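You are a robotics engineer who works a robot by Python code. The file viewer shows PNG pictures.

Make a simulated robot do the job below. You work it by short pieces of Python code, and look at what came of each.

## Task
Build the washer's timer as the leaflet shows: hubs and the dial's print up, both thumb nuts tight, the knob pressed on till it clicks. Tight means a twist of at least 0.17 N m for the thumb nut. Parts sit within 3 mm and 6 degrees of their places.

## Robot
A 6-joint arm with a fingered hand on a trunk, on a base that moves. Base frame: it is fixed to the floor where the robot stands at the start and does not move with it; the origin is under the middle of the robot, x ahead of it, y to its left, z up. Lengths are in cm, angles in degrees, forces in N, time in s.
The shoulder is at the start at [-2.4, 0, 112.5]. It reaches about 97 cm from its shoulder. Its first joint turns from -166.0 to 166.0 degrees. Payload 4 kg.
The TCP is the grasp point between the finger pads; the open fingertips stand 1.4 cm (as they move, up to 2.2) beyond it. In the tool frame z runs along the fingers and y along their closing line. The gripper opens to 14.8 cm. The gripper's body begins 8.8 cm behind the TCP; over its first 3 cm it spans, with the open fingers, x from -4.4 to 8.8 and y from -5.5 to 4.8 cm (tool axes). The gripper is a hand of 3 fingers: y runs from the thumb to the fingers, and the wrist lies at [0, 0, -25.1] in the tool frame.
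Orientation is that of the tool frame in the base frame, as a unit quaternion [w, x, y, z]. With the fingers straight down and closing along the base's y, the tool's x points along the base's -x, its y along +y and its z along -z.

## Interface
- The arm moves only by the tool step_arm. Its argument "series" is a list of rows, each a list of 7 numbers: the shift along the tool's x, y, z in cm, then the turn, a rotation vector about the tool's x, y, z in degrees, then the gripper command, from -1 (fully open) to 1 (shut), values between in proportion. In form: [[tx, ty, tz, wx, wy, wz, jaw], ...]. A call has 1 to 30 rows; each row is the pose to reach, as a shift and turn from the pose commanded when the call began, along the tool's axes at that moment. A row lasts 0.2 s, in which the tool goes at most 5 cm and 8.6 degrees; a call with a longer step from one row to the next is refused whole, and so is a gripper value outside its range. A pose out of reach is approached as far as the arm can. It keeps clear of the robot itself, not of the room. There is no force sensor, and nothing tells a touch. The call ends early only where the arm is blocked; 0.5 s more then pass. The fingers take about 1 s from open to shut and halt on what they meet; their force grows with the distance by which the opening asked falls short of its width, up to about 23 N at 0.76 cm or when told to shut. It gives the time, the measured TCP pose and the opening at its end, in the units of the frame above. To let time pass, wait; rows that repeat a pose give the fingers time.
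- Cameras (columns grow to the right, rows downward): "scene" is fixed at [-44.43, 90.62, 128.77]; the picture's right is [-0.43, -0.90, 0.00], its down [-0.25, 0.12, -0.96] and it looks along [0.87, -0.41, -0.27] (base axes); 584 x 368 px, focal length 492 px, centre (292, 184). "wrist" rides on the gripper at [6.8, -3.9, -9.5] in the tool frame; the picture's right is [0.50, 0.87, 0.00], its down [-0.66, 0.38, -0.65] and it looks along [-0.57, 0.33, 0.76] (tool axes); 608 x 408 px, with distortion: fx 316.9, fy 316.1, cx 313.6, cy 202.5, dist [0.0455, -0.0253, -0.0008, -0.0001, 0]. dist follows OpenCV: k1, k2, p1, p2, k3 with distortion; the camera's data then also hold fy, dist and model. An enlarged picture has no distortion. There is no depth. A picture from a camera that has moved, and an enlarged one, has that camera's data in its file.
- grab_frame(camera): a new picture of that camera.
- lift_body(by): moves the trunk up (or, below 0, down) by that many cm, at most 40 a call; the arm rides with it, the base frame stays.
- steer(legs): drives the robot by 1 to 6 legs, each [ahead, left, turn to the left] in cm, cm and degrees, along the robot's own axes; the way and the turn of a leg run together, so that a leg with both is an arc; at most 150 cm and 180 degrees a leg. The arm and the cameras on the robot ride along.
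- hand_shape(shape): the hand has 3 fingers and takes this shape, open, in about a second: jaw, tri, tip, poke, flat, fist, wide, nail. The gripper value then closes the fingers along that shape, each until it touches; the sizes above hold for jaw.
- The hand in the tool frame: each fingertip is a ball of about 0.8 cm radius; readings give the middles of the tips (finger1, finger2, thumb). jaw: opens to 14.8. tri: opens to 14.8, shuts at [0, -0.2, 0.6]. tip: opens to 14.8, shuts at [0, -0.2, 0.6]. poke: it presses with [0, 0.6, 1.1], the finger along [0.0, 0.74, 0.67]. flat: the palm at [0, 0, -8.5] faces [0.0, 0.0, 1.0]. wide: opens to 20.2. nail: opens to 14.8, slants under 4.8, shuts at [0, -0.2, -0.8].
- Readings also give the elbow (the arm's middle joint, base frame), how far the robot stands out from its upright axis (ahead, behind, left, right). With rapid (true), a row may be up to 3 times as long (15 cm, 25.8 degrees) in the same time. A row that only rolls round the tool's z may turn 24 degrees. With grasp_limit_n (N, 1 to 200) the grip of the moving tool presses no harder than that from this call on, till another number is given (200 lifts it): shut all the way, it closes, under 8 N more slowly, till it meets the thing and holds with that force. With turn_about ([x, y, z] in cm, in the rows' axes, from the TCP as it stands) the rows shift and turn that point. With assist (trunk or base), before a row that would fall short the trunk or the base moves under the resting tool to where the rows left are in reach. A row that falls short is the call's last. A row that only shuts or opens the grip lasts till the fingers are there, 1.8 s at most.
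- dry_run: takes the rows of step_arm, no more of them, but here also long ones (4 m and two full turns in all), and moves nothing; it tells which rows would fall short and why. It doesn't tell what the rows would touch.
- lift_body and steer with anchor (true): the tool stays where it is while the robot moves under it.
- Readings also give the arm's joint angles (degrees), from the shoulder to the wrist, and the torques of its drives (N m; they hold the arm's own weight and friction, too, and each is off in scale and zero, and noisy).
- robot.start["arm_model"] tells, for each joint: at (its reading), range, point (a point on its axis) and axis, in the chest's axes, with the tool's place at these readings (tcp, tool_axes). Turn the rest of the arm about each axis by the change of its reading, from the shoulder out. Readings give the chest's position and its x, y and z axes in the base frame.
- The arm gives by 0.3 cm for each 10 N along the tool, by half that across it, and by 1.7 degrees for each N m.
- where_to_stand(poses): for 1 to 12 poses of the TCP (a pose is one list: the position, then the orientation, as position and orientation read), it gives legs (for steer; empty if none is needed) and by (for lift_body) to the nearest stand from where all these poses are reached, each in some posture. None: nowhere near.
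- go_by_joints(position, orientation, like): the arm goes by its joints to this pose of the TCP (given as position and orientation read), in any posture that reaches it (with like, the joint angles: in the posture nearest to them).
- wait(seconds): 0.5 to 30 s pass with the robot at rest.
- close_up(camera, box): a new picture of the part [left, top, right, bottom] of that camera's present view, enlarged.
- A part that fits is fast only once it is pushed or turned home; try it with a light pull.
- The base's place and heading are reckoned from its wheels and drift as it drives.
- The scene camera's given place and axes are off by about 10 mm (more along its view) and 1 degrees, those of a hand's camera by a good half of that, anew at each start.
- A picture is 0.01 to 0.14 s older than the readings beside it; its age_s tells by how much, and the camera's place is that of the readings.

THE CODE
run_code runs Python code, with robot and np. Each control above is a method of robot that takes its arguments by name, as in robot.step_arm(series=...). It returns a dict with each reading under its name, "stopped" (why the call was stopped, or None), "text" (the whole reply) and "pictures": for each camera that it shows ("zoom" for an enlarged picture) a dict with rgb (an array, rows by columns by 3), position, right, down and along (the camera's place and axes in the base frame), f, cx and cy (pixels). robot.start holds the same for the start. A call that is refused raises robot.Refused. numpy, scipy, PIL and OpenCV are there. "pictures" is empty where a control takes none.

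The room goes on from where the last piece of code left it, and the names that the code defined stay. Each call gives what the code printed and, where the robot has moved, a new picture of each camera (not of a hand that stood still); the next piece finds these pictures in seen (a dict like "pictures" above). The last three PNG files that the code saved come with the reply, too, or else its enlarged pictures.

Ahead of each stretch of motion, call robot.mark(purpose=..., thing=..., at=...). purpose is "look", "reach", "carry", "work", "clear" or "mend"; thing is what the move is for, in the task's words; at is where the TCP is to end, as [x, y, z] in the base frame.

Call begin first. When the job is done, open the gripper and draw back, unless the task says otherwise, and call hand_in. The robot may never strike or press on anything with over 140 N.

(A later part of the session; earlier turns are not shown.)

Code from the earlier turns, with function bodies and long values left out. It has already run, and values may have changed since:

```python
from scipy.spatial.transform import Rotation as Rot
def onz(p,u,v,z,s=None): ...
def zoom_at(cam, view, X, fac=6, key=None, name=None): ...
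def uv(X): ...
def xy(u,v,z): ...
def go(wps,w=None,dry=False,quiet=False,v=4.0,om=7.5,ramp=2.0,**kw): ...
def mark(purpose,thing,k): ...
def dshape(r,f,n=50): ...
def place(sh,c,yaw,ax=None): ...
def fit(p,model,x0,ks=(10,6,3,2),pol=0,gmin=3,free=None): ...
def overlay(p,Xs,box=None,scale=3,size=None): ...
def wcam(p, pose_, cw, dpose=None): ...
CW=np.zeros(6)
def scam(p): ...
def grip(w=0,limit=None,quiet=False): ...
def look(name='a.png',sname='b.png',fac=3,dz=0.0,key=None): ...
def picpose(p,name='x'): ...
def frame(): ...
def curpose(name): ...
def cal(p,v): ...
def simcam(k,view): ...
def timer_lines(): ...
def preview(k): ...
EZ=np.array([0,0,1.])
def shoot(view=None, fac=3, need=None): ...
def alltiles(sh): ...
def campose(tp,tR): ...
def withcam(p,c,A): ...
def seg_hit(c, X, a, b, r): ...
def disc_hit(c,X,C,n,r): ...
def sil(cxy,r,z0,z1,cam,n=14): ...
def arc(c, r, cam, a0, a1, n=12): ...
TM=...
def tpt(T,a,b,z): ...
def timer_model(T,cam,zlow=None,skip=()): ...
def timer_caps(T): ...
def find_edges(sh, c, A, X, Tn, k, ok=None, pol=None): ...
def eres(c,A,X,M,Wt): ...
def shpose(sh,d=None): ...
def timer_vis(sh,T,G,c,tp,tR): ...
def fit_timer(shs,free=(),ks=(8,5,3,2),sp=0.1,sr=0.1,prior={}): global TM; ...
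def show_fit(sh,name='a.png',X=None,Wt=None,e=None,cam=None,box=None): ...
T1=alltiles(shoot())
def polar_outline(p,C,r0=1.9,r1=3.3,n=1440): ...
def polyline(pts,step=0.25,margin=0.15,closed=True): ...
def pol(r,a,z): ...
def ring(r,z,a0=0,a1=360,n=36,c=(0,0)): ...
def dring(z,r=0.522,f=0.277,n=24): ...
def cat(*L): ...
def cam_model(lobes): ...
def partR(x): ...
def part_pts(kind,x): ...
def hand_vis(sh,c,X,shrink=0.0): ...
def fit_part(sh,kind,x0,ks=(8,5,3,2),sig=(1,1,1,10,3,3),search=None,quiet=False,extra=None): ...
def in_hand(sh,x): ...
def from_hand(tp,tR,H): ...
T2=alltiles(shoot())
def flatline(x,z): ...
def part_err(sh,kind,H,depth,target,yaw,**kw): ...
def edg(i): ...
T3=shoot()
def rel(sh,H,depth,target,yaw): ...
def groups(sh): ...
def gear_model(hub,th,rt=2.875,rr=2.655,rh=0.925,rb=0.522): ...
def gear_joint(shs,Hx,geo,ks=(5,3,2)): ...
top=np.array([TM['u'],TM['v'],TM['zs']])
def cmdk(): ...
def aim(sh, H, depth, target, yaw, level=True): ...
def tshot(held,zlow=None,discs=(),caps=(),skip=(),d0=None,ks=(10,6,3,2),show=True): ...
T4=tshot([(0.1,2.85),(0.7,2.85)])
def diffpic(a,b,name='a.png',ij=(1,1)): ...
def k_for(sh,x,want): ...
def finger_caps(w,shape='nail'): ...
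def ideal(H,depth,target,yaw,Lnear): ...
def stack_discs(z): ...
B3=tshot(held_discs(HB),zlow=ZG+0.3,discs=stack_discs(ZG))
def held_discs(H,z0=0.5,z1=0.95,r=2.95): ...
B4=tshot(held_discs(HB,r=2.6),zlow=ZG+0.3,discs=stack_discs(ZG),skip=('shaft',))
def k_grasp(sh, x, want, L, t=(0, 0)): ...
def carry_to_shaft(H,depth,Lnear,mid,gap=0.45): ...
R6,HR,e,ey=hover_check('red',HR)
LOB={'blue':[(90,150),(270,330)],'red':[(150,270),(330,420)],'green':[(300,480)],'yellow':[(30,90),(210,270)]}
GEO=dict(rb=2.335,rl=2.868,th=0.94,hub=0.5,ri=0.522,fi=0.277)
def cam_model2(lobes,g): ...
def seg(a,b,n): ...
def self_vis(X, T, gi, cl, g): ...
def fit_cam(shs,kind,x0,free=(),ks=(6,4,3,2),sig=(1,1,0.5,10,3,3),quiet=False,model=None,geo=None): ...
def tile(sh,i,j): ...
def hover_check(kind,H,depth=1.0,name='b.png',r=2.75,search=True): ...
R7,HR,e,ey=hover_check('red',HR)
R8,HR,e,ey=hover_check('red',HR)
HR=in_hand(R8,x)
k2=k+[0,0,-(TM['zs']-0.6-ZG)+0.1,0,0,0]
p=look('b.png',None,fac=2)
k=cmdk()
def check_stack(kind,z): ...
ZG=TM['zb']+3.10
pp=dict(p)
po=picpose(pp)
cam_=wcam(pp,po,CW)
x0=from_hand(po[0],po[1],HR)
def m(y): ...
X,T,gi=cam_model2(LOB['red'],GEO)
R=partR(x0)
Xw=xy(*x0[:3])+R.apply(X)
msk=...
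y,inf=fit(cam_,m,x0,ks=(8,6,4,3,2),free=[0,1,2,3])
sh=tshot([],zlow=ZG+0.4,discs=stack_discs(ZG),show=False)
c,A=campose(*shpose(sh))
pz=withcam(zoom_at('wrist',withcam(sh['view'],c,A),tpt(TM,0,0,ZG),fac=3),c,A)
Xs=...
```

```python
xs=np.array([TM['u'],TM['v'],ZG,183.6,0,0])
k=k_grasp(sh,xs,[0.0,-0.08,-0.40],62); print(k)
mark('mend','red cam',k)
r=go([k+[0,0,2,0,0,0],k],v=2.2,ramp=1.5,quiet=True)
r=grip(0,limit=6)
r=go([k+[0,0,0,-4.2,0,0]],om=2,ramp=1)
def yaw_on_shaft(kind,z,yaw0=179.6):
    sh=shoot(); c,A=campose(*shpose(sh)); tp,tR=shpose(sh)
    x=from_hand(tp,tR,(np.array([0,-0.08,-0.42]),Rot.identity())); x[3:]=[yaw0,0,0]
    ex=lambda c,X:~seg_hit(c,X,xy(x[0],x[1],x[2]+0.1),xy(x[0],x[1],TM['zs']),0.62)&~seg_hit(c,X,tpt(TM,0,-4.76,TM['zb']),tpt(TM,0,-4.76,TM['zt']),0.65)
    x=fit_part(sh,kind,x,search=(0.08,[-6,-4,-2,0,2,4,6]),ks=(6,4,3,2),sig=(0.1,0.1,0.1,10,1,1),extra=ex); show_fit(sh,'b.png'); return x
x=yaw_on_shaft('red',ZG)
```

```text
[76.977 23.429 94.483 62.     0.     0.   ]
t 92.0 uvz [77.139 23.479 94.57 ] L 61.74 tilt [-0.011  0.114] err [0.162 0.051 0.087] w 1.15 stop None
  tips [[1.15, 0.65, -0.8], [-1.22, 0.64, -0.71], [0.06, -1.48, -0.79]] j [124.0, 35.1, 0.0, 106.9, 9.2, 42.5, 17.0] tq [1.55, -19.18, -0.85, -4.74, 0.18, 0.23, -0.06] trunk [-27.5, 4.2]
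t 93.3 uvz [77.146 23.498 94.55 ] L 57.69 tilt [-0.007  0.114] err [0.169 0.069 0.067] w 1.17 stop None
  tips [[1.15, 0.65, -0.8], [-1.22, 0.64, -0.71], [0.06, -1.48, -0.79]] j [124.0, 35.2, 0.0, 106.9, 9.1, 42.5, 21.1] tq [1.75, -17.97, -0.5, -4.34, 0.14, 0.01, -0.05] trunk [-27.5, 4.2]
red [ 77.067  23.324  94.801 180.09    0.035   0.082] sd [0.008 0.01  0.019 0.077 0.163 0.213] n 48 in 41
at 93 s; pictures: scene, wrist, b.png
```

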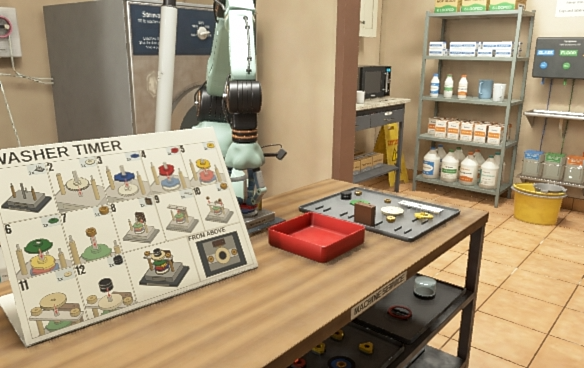

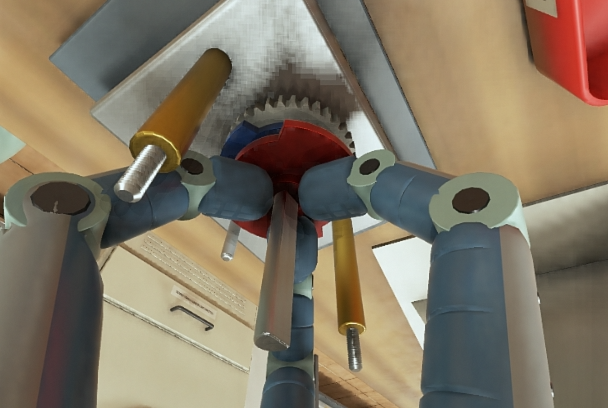

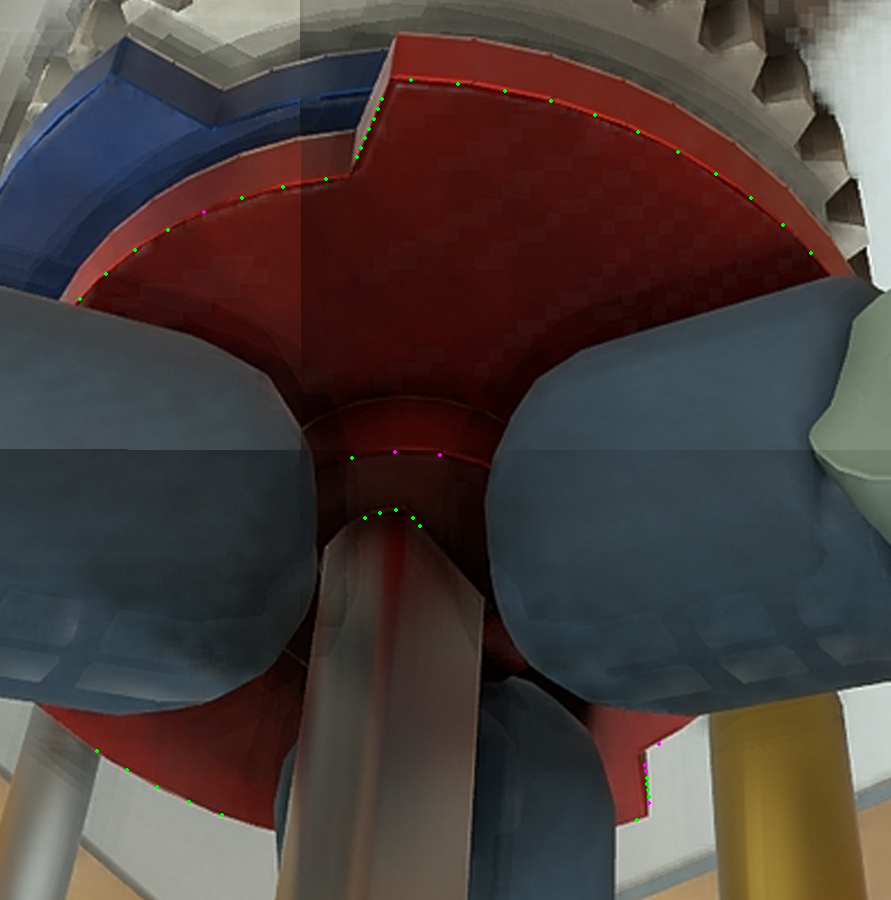

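```python
k=cmdk(); mark('clear','red cam',[k[0],k[1],101.5])
r=grip(2.9,quiet=True)
xyel=np.r_[47.55,-11.62,90.08,209.8,0.05,-9.1]
n=uv(xy(0,0,0)+partR(xyel).apply(EZ))
kh=np.r_[xyel[:3]+n*2.4,90.2,-0.05,9.1]; print(kh)
wps=[k+[0,0,4,0,0,0],[k[0]-0.1,k[1]-0.2,101.6,60,0,0],[66,10,102.5,72,0,2],[51,-9,97,88,0,8],kh]
go(wps,dry=True)
mark('reach','yellow cam',xyel)
r=go(wps,v=4.0)
Y1=shoot()
x=fit_part(Y1,'yellow',xyel,search=(0.4,[-2,0,2]),ks=(6,4),sig=(1,1,0.3,10,1,1),quiet=True)
xyel=fit_cam(Y1,'yellow',x); show_fit(Y1)
```

```text
[ 47.552 -12.     92.45   90.2    -0.05    9.1  ]
17 every row is in reach
fingertips at the last pose, as now bent (base frame): [[48.9, 7.8, 93.0], [49.5, 11.6, 93.6], [52.6, 9.3, 93.1]]
t 98.4 uvz [ 47.586 -11.884  92.41 ] L 89.94 tilt [0.415 9.003] err [ 0.034  0.115 -0.04 ] w 2.88 stop None
  tips [[1.98, 1.15, -0.79], [-1.9, 1.14, -0.82], [0.03, -2.32, -0.86]] j [80.3, 69.6, 0.0, 32.0, -1.3, 78.8, 39.4] tq [3.49, -29.22, -0.48, -6.38, -0.11, 0.11, -0.09] trunk [-27.5, 4.2]
yellow [ 47.614 -11.549  89.986 210.088  -0.035  -9.373] sd [0.002 0.005 0.008 0.061 0.142 0.091] n 184 in 150 hand [ 0.077 -0.057  2.385]
at 98 s; pictures: scene, wrist, a.png
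```

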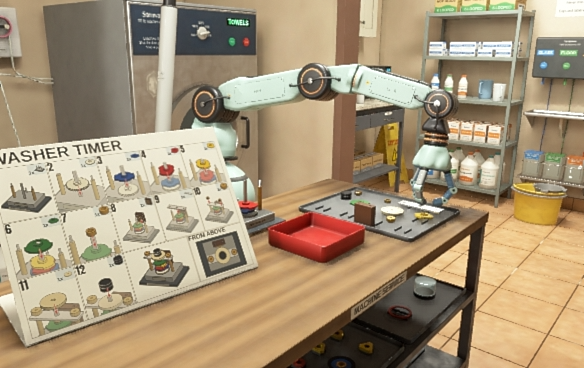

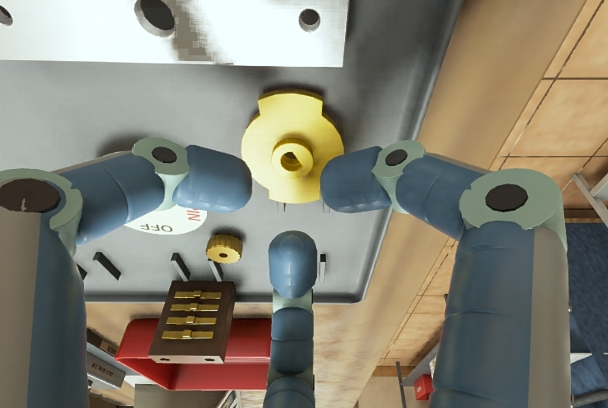

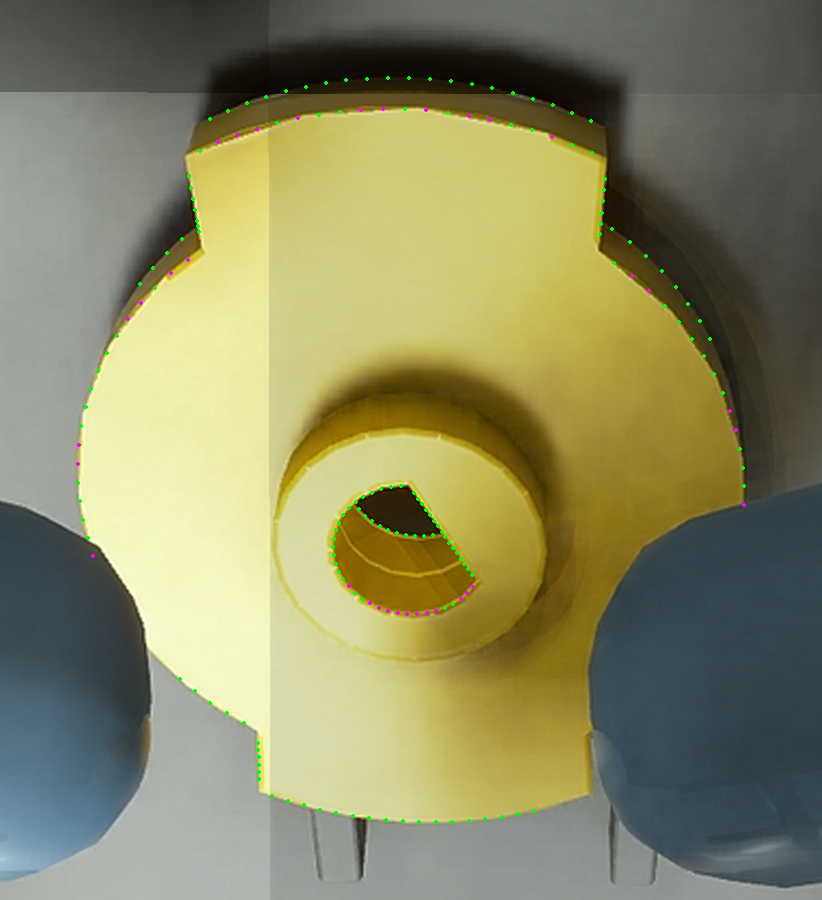

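```python
alltiles(Y1); c,A=campose(*shpose(Y1))
zoom_at('wrist',withcam(Y1['view'],c,A),xy(55.8,3.5,91.8),fac=4,name='c.png',key='y1_blk')
k=k_grasp(Y1,xyel,[-0.01,-0.08,-0.44],90.4,(-0.25,9.35)); print(k)
r=go([k+np.r_[n*1.2,0,0,0],k],v=1.0,ramp=1.5,quiet=True)
r=grip(0,limit=8)
Y2=shoot(); x=fit_cam(Y2,'yellow',from_hand(*shpose(Y2),(np.array([0,-0.08,-0.46]),in_hand(Y1,xyel)[1])),ks=(10,6,4,3,2)); HY=in_hand(Y2,x); show_fit(Y2); print(np.degrees(HY[1].apply(EZ)[:2]))
```

```text
[ 47.497 -11.623  89.65   90.4    -0.25    9.35 ]
t 101.0 uvz [ 47.48  -11.544  89.6  ] L 89.97 tilt [-0.068  9.321] err [-0.018  0.079 -0.05 ] w 1.16 stop None
  tips [[1.21, 0.63, -0.82], [-1.29, 0.71, -0.81], [-0.08, -1.52, -0.81]] j [80.1, 70.5, 0.0, 34.8, -1.7, 74.9, 39.8] tq [3.75, -28.39, -0.96, -5.95, 0.04, 0.06, -0.13] trunk [-27.5, 4.2]
yellow [  47.585  -11.541   90.011 -150.532   -0.201   -9.338] sd [0.002 0.006 0.006 0.051 0.147 0.104] n 113 in 93 hand [-0.058 -0.068 -0.376]
[0.255 0.163]
at 101 s; pictures: scene, wrist, c.png, a.png
```

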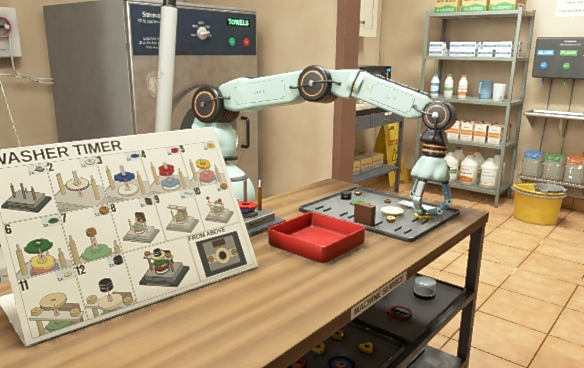

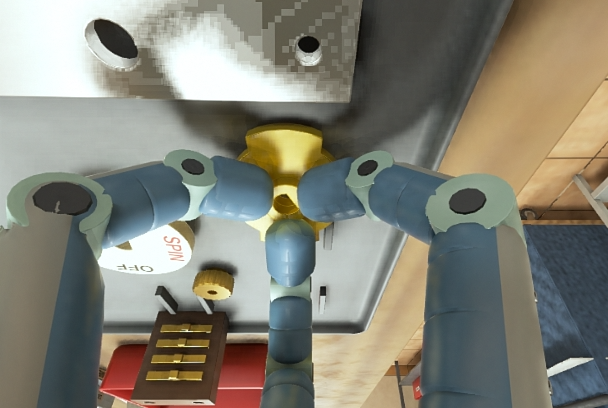

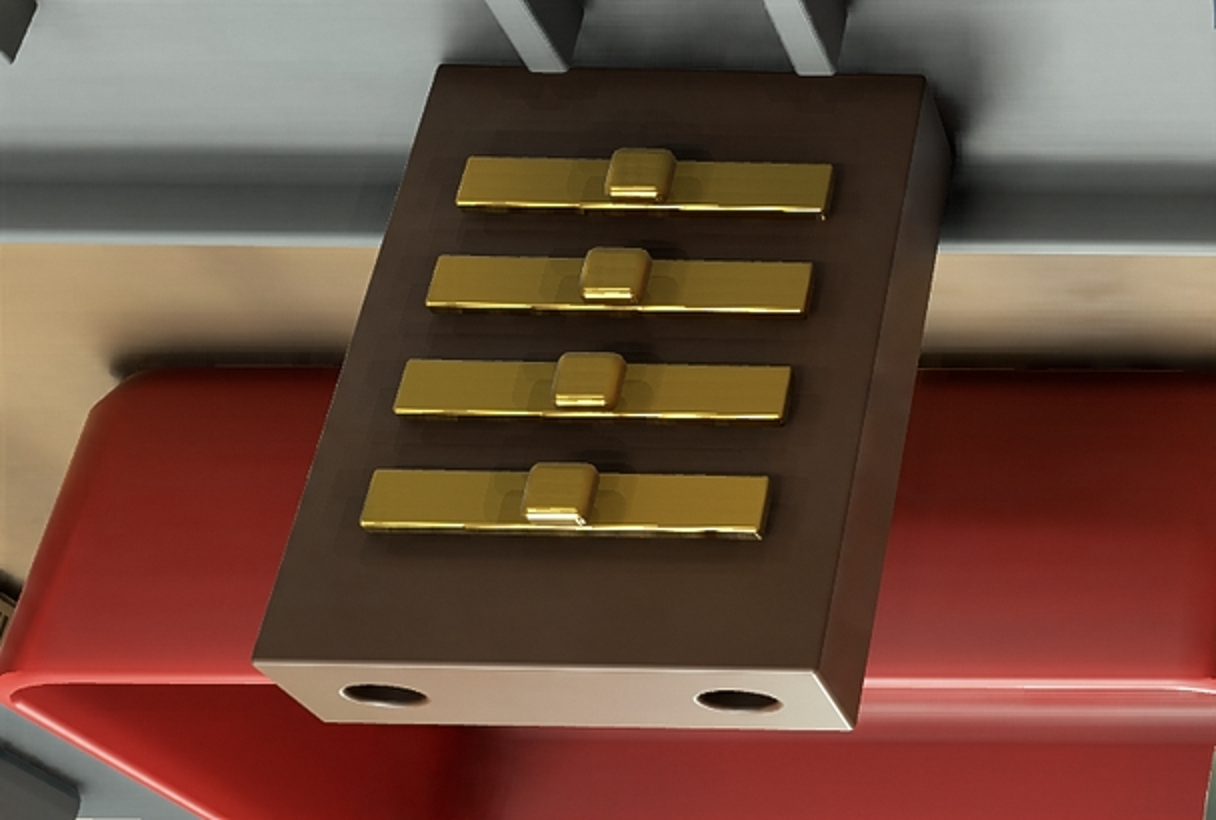

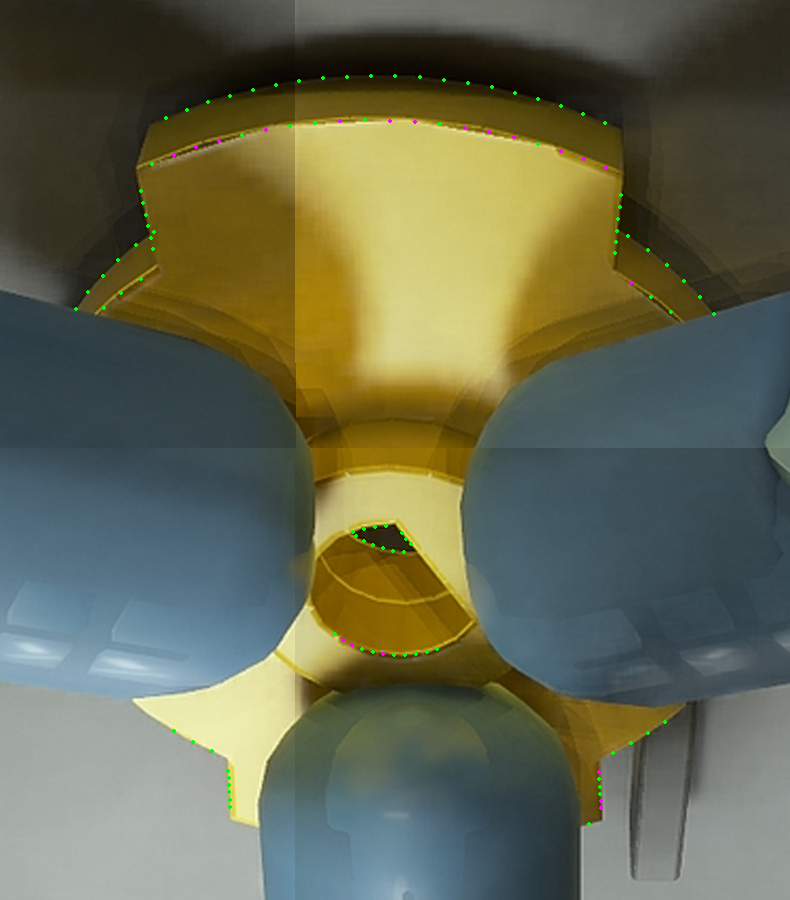

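```python
c=cmdk(); mark('carry','yellow cam',[TM['u'],TM['v'],96])
r=go([c+[0.1,-0.1,2.2,0,0,-3]],v=0.8,ramp=1)
Y3=shoot(); x=fit_cam(Y3,'yellow',from_hand(*shpose(Y3),HY),ks=(10,6,4,3,2)); HY=in_hand(Y3,x); show_fit(Y3); print(np.degrees(HY[1].apply(EZ)[:2]))
```

```text
t 102.2 uvz [ 47.83 -11.72  91.81] L 90.25 tilt [-0.076  6.295] err [ 0.233  0.003 -0.04 ] w 1.18 stop None
  tips [[1.1, 0.66, -0.86], [-1.29, 0.71, -0.81], [-0.08, -1.52, -0.81]] j [81.3, 68.2, 0.0, 36.0, 1.2, 75.5, 37.8] tq [3.53, -28.55, -0.84, -6.63, -0.02, 0.2, -0.14] trunk [-27.5, 4.2]
yellow [  47.767  -11.597   91.986 -150.982   -0.6     -6.45 ] sd [0.002 0.005 0.006 0.051 0.139 0.103] n 115 in 94 hand [-0.063 -0.066 -0.378]
[0.415 0.541]
at 102 s; pictures: scene, wrist, a.png
```

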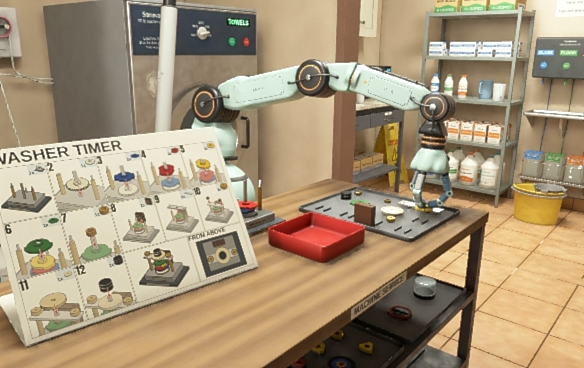

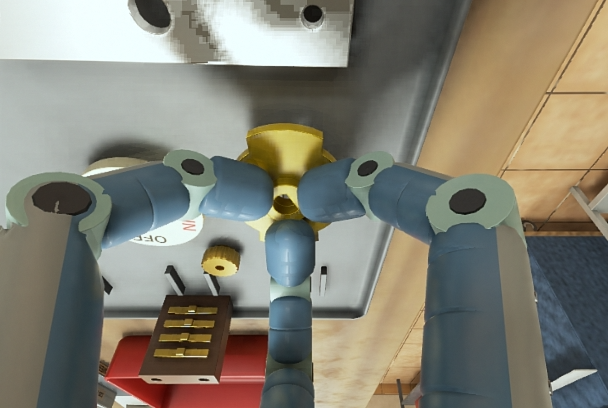

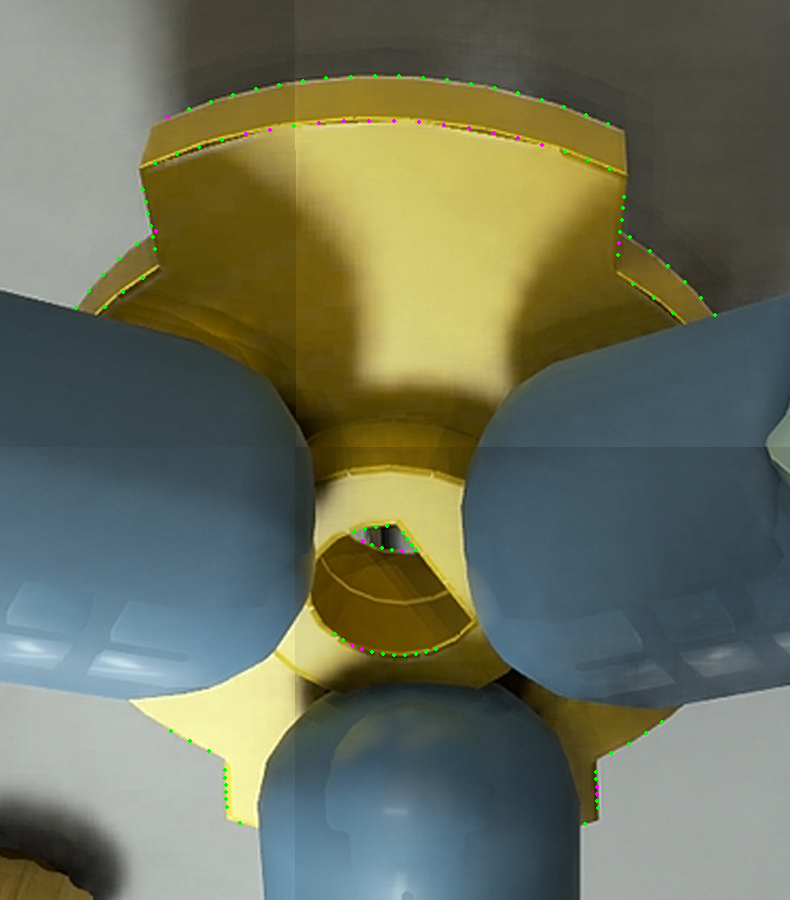

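```python
r=carry_to_shaft(HY,1.0,60,[[51,-9.5,97.5,88,0,3],[62,5,102,76,0,0]],gap=0.4)
def hover_check(kind,H,depth=1.0,name='b.png',r=2.75):
    sh=tshot(held_discs(H,z1=1.0,r=r),zlow=ZG+0.3,discs=stack_discs(ZG),skip=('shaft',),show=False)
    x=fit_cam(sh,kind,from_hand(*shpose(sh),H),ks=(10,6,4,3,2)); H=in_hand(sh,x); show_fit(sh,name); print('   lean in hand',np.degrees(H[1].apply(EZ)[:2]))
    e,ey=rel(sh,H,depth,top,TM['phi']); return sh,H,e,ey
Y4,HY,e,ey=hover_check('yellow',HY)
c,A=campose(*shpose(Y4)); pz=withcam(zoom_at('wrist',withcam(Y4['view'],c,A),tpt(TM,0,0,ZG),fac=4),c,A)
overlay(pz,[part_pts('red',[TM['u'],TM['v'],ZG,179.6,0,0])[0]],size=700).save('a.png')
```

```text
[ 77.002  23.406 101.336  60.819  -0.634   0.252]
t 105.8 uvz [ 76.98  23.23 101.29] L 60.97 tilt [-0.248  0.208] err [-0.022 -0.177 -0.046] w 1.21 stop None
  tips [[1.29, 0.52, -0.7], [-1.29, 0.71, -0.81], [-0.08, -1.52, -0.81]] j [124.8, 28.9, 0.0, 104.0, 8.1, 51.4, 18.7] tq [1.31, -18.39, -0.53, -5.43, 0.05, 0.02, -0.06] trunk [-27.5, 4.2]
d [-0.107  0.057  0.057  0.087 -0.067 -0.049] sd [0.005 0.004 0.009] med 0.13 n 114 in 110
yellow [ 76.966  23.291 101.648 181.448  -3.51   -1.504] sd [0.004 0.004 0.008 0.046 0.148 0.118] n 111 in 98 hand [-0.018 -0.056 -0.382]
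   lean in hand [3.93  0.798]
foot-target [-0.068 -0.063  0.337] yaw err 1.80 lean [-3.51  -1.503] | tcp-cmd [-0.082 -0.075 -0.07 ] L-cmd 0.12 tool tilt [-0.274  0.167]
at 106 s; pictures: scene, wrist, b.png, a.png
```

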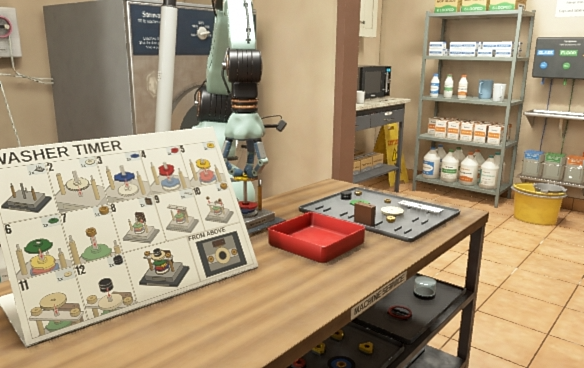

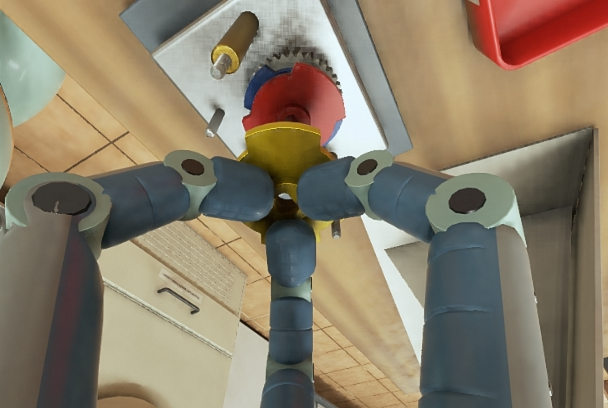

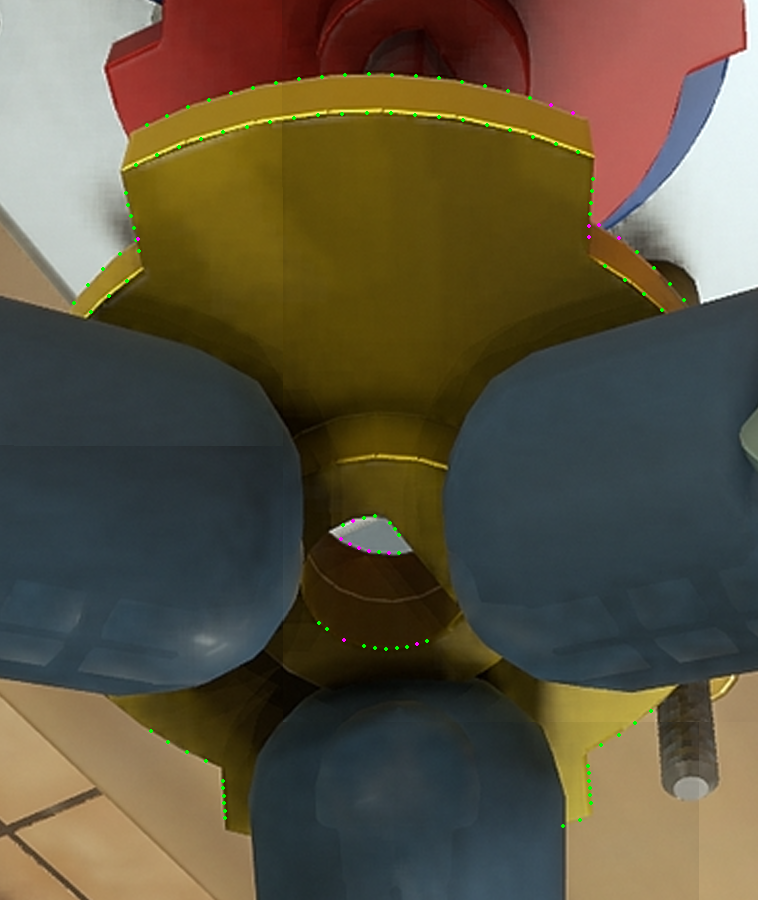

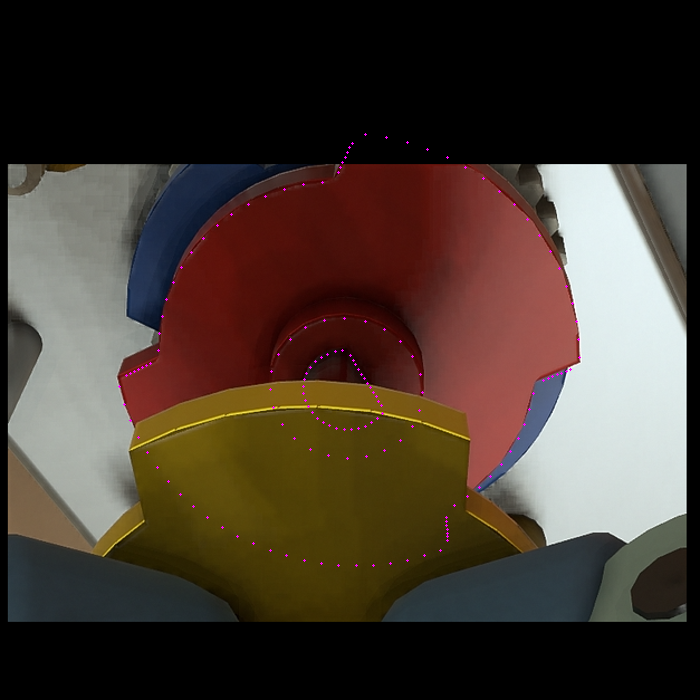

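```python
k=aim(Y4,HY,1.0,top+[0,0,0.14],TM['phi']); print(cmdk(),k)
r=go([k],v=0.3,om=1.5,ramp=1)
Y5,HY,e,ey=hover_check('yellow',HY)
```

```text
[ 77.002  23.406 101.336  60.819  -0.634   0.252] [ 77.109  23.487 101.144  58.955  -4.182  -1.116]
t 107.0 uvz [ 77.205  23.454 101.27 ] L 59.16 tilt [-4.045 -1.212] err [ 0.095 -0.033  0.126] w 1.21 stop None
  tips [[1.13, 0.63, -0.82], [-1.28, 0.66, -0.75], [-0.08, -1.52, -0.81]] j [126.7, 27.8, 0.0, 106.4, 12.7, 48.5, 15.7] tq [2.34, -18.11, -0.91, -5.39, 0.23, -0.04, -0.15] trunk [-27.5, 4.2]
d [-0.105 -0.159  0.233  0.014  0.124 -0.027] sd [0.006 0.005 0.013] med 0.14 n 103 in 84
yellow [ 77.243  23.397 101.865 176.431   1.195  -1.117] sd [0.003 0.003 0.008 0.047 0.124 0.122] n 117 in 102 hand [-0.065 -0.113 -0.376]
   lean in hand [ 3.716 -0.572]
foot-target [0.127 0.037 0.552] yaw err -3.16 lean [ 1.195 -1.117] | tcp-cmd [-0.005 -0.03   0.353] L-cmd 0.05 tool tilt [-4.168 -1.183]
at 107 s; pictures: scene, wrist, b.png
```

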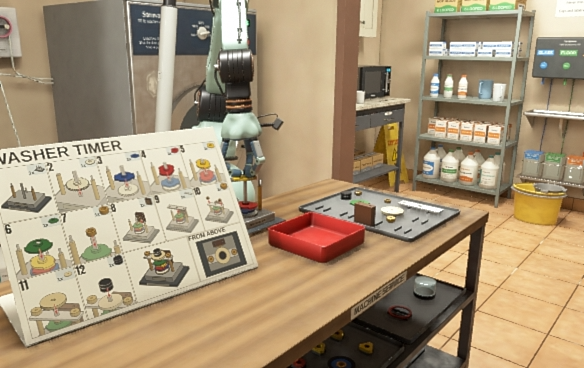

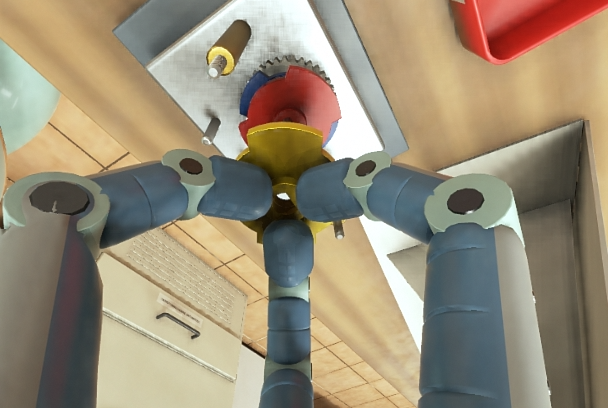

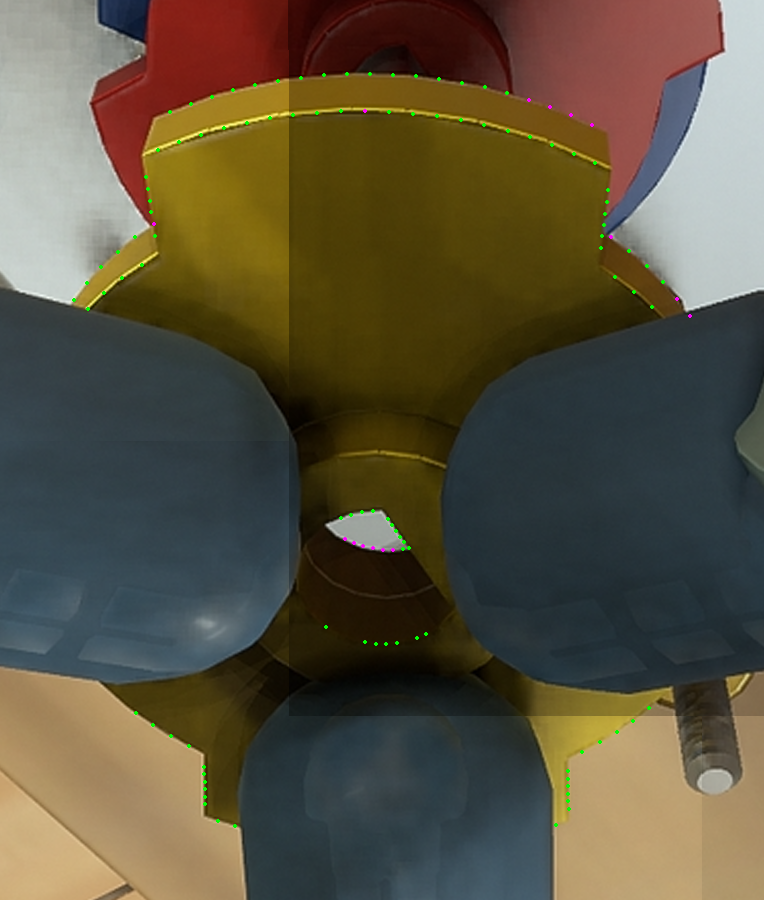

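```python
for d0 in (np.zeros(6),np.r_[0,0,0.12,0,0,0],np.r_[0.05,0.05,-0.1,0,0,0]):
    Y5['d']=d0; fit_timer([Y5],ks=(10,6,3,2),sp=0.12,sr=0.08); groups(Y5)
show_fit(Y5,'a.png')
e,ey=rel(Y5,HY,1.0,top,TM['phi']); print(uv(Y5['pose'][0]))
```

```text
d [-0.105 -0.159  0.233  0.014  0.124 -0.027] sd [0.006 0.005 0.013] med 0.14 n 103 in 84
    stud:studL -0.09(2);    studtip:studL  0.61(4);    post:postR -0.14(20)  0.13(20);    postfoot:postR  1.16(12);    postsh:postR -0.00(8);    stud:studR  0.01(8)  0.26(8);    pin:pinR -0.01(9) -0.01(10);    pinfoot:pinR -0.24(2);
d [-0.104 -0.159  0.232  0.013  0.124 -0.027] sd [0.006 0.005 0.013] med 0.14 n 103 in 84
    stud:studL -0.08(2);    studtip:studL  0.65(4);    post:postR -0.14(20)  0.14(20);    postfoot:postR  1.17(12);    postsh:postR  0.00(8);    stud:studR  0.01(8)  0.28(8);    pin:pinR -0.01(9) -0.01(10);    pinfoot:pinR -0.23(2);
d [-0.105 -0.159  0.232  0.013  0.125 -0.028] sd [0.006 0.005 0.013] med 0.15 n 103 in 85
    stud:studL -0.08(2);    studtip:studL  0.61(4);    post:postR -0.14(20)  0.13(20);    postfoot:postR  1.17(12);    postsh:postR -0.00(8);    stud:studR  0.01(8)  0.28(8);    pin:pinR -0.01(9) -0.01(10);    pinfoot:pinR -0.25(2);
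foot-target [0.128 0.037 0.551] yaw err -3.16 lean [ 1.196 -1.117] | tcp-cmd [-0.005 -0.03   0.352] L-cmd 0.05 tool tilt [-4.169 -1.184]
[ 77.259  23.569 101.264]
at 107 s; pictures: a.png
```

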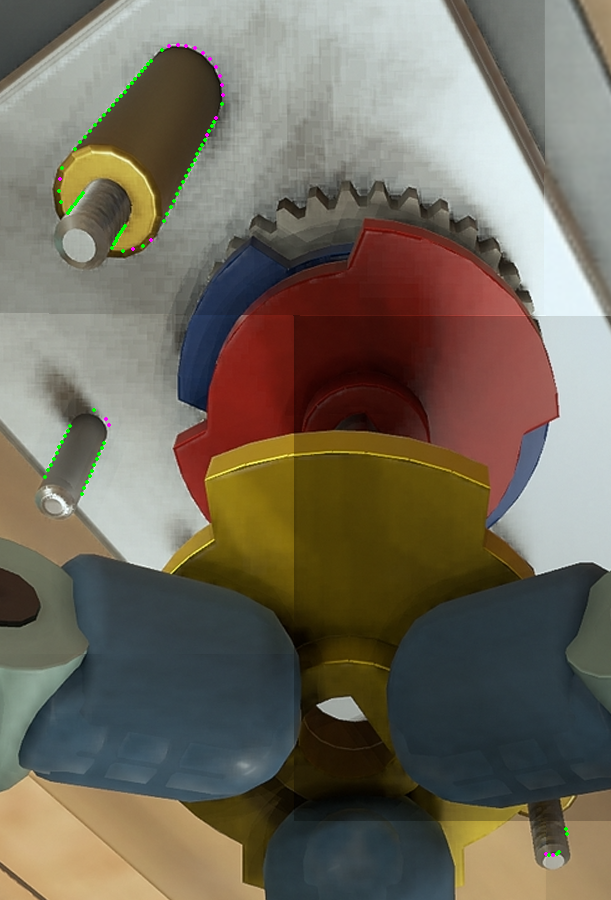

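```python
TM.update(rtt=0.135,rqt=0.16,zq=94.4)
_tm=timer_model
def timer_model(T,cam,zlow=None,skip=()):
    G=[g for g in _tm(T,cam,zlow,skip) if g[0]!='studtip']
    for s,nm in ((1,'L'),(-1,'R')):
        if 'stud'+nm not in skip: G.append(('studtip','stud'+nm)+arc(tpt(T,0,s*T['dp'],T['zt']),T['rtt'],cam,0,345,24))
        if 'pin'+nm not in skip: G.append(('pintip','pin'+nm)+arc(tpt(T,T['pu'],s*T['pv'],T['zq']),T['rq']-0.005,cam,110,250,10))
    return G
import io,contextlib
def quiet(f,*a,**k):
    with contextlib.redirect_stdout(io.StringIO()): return f(*a,**k)
good=[T2,T3,T4,B3,B4,R6,R7,Y4]; keep=dict(TM); dk=[s['d'].copy() for s in good]
for s in (T2,T3): print(uv(onz(withcam(s['view'],*campose(*shpose(s))),*( (235,84) if s is T2 else (218,135)),94.3,s=1)))
fit_timer([T1]+good,free=['rtt','zq','zt'],ks=(6,4,3,2),sp=0.12,sr=0.08)
for s,d in zip(good,dk): print(s['d'][:3]-d[:3])
groups(T3); show_fit(T3,'a.png')
```

```text
[81.722 21.71  94.3  ]
[81.698 21.764 94.3  ]
{'rtt': (0.147, 0.001), 'zq': (94.443, 0.005), 'zt': (99.358, 0.004)}
d [ 0.026  0.057  0.084 -0.002 -0.055 -0.008] sd [0.008 0.016 0.015] med 0.17 n 277 in 257
d [-0.055 -0.019 -0.083 -0.055 -0.026 -0.022] sd [0.007 0.006 0.012] med 0.18 n 251 in 226
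d [ 0.039 -0.017 -0.008  0.062 -0.052  0.109] sd [0.003 0.003 0.007] med 0.17 n 170 in 155
d [-0.115  0.06  -0.013  0.047 -0.068 -0.01 ] sd [0.003 0.002 0.006] med 0.18 n 176 in 153
d [-0.108 -0.003  0.056  0.102 -0.001  0.039] sd [0.006 0.002 0.01 ] med 0.13 n 164 in 154
d [ 0.105  0.014 -0.071  0.013  0.05   0.   ] sd [0.004 0.002 0.008] med 0.14 n 173 in 159
d [-0.065 -0.03  -0.022  0.089 -0.046  0.084] sd [0.003 0.002 0.006] med 0.14 n 167 in 153
d [ 0.045 -0.077 -0.085  0.099 -0.06   0.086] sd [0.003 0.002 0.006] med 0.19 n 173 in 155
d [-0.107  0.063  0.06   0.031 -0.06  -0.013] sd [0.003 0.002 0.006] med 0.15 n 161 in 151
[ 0.006  0.01  -0.01 ]
[0.002 0.003 0.001]
[ 0.003  0.006 -0.003]
[-0.005  0.001  0.01 ]
[-0.003  0.004 -0.006]
[0.003 0.005 0.   ]
[0.004 0.003 0.001]
[0.    0.006 0.003]
    stud:studL  0.23(2);    post:postR  0.06(20)  0.13(20);    postfoot:postR -0.19(12);    postsh:postR -0.15(8);    stud:studR  0.19(8)  0.23(8);    pin:pinR  0.00(10)  0.01(10);    pinfoot:pinR -0.10(6);    shaft:shaft -0.42(9) -0.59(8);    studtip:studL  0.04(17);    studtip:studR  0.03(23);    pintip:pinR  0.59(9);
at 107 s; pictures: a.png
```

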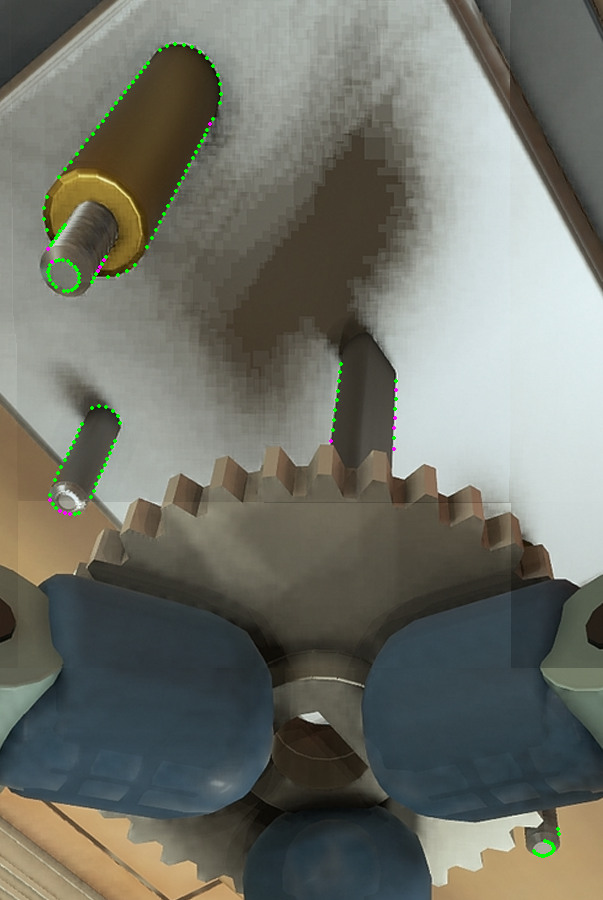

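```python
def fit_multi(sh):
    best=None; c,A=campose(*sh['pose'][:2]); ray_=tpt(TM,0,0,TM['zp'])-c; ray_/=np.linalg.norm(ray_)
    dc=sh['cmd'][0]-sh['pose'][0]
    for d0,ks in [(np.zeros(3),(10,6,3,2)),(dc,(10,6,3,2)),(0.2*ray_,(8,5,3,2)),(-0.2*ray_,(8,5,3,2)),(dc/2,(16,10,6,3,2))]:
        sh['d']=np.r_[d0,0,0,0]; quiet(fit_timer,[sh],ks=ks,sp=0.12,sr=0.08); e,Wt,X=sh['out']; sc=((np.abs(e)<0.6*Wt)&(Wt>0.3)).sum()
        if best is None or sc>best[0]: best=(sc,sh['d'].copy())
    sh['d']=best[1]; fit_timer([sh],ks=(3,2),sp=0.12,sr=0.08)
def tshot(held,zlow=None,discs=(),caps=(),skip=(),show=True):
    sh=shoot(); sh.update(held=held,zlow=zlow,discs=list(discs),caps=list(caps),skip=skip); fit_multi(sh)
    if show: show_fit(sh)
    return sh
fit_multi(Y5); show_fit(Y5,'a.png'); e,ey=rel(Y5,HY,1.0,top,TM['phi'])
```

```text
d [-0.11  -0.155 -0.05   0.072 -0.03   0.035] sd [0.002 0.002 0.005] med 0.12 n 166 in 156
foot-target [0.125 0.043 0.27 ] yaw err -3.09 lean [ 1.032 -1.116] | tcp-cmd [-0.009 -0.024  0.07 ] L-cmd 0.11 tool tilt [-4.002 -1.188]
at 107 s; pictures: a.png
```

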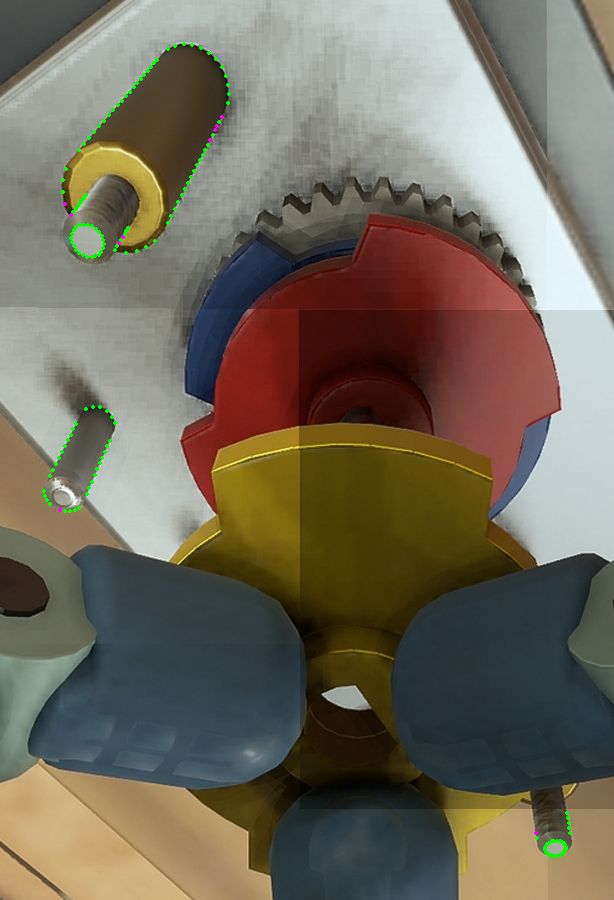

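```python
k=aim(Y5,HY,1.0,top+[0.01,0,0.12],TM['phi']); print(cmdk(),k)
r=go([k],v=0.3,om=1.5,ramp=1)
Y6,HY,e,ey=hover_check('yellow',HY)
```

```text
[ 77.109  23.487 101.144  58.955  -4.182  -1.116] [ 76.98   23.45  100.991  62.009  -3.025  -2.396]
t 107.9 uvz [ 77.128  23.451 100.93 ] L 61.77 tilt [-2.859 -2.575] err [ 0.149  0.002 -0.061] w 1.21 stop None
  tips [[1.13, 0.63, -0.82], [-1.28, 0.66, -0.75], [-0.08, -1.52, -0.81]] j [126.8, 29.0, 0.0, 104.7, 12.8, 50.7, 13.0] tq [1.42, -17.98, -0.7, -5.31, 0.21, 0.14, -0.15] trunk [-27.5, 4.2]
d [-0.098 -0.039  0.047  0.138  0.024  0.085] sd [0.002 0.002 0.005] med 0.11 n 166 in 154
yellow [ 77.082  23.477 101.428 178.991   0.122   0.03 ] sd [0.003 0.003 0.008 0.042 0.135 0.121] n 114 in 101 hand [-0.067 -0.114 -0.375]
   lean in hand [ 3.705 -0.636]
foot-target [-0.015  0.096  0.115] yaw err -0.61 lean [0.122 0.03 ] | tcp-cmd [-0.033  0.073  0.066] L-cmd -0.34 tool tilt [-2.941 -2.517]
at 108 s; pictures: scene, wrist, b.png
```

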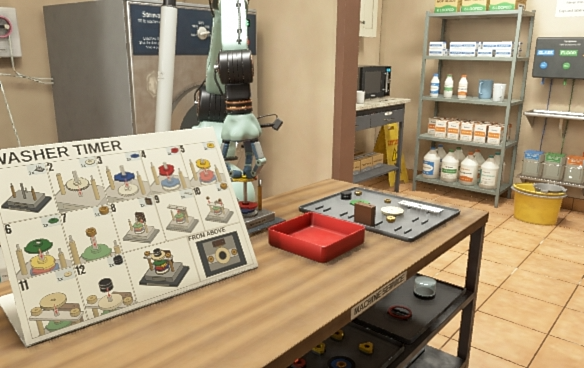

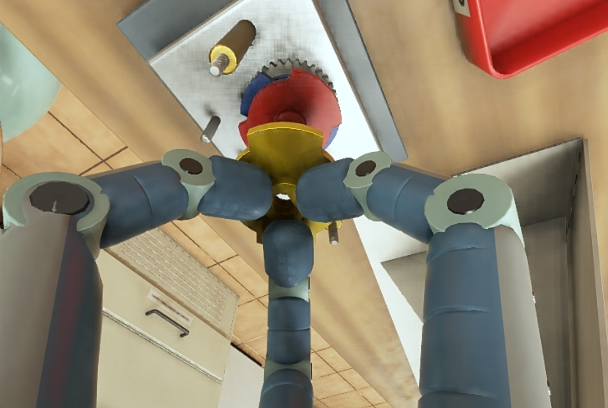

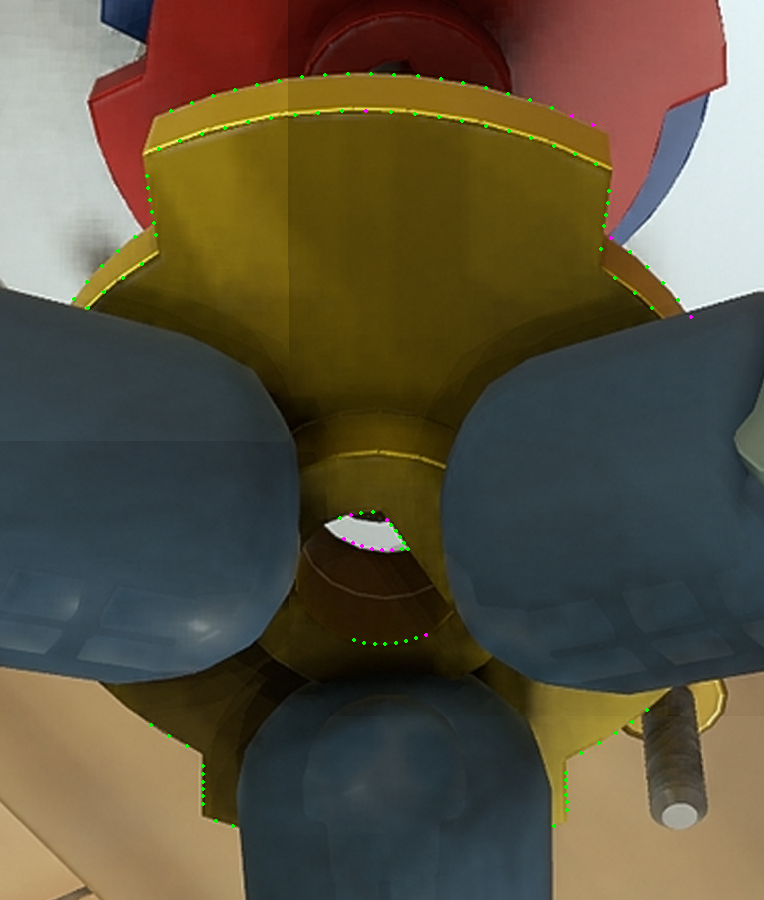

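```python
k=cmdk()+[0.005,-0.115,0,0.5,0,0]
r=go([k,k+[0,0,-0.45,0,0,0]],v=0.15,om=1,ramp=1)
Y7,HY,e,ey=hover_check('yellow',HY)
```

```text
t 109.2 uvz [ 77.049  23.299 100.58 ] L 62.19 tilt [-3.09  -2.495] err [ 0.065 -0.035  0.039] w 1.22 stop None
  tips [[1.13, 0.63, -0.82], [-1.29, 0.56, -0.97], [-0.08, -1.52, -0.81]] j [126.6, 29.2, 0.0, 105.3, 13.0, 49.9, 12.4] tq [1.31, -17.44, -0.9, -4.78, 0.13, 0.44, -0.05] trunk [-27.5, 4.2]
d [ 0.01  -0.094 -0.021  0.056 -0.061  0.023] sd [0.002 0.002 0.004] med 0.13 n 179 in 162
yellow [ 77.115  23.296 100.98  178.633   0.338  -2.784] sd [0.003 0.003 0.008 0.045 0.137 0.132] n 109 in 98 hand [-0.033 -0.114 -0.373]
   lean in hand [ 5.027 -3.098]
foot-target [ 0.014 -0.036 -0.333] yaw err -0.96 lean [ 0.338 -2.784] | tcp-cmd [0.022 0.024 0.068] L-cmd -0.31 tool tilt [-2.946 -2.523]
at 109 s; pictures: scene, wrist, b.png
```

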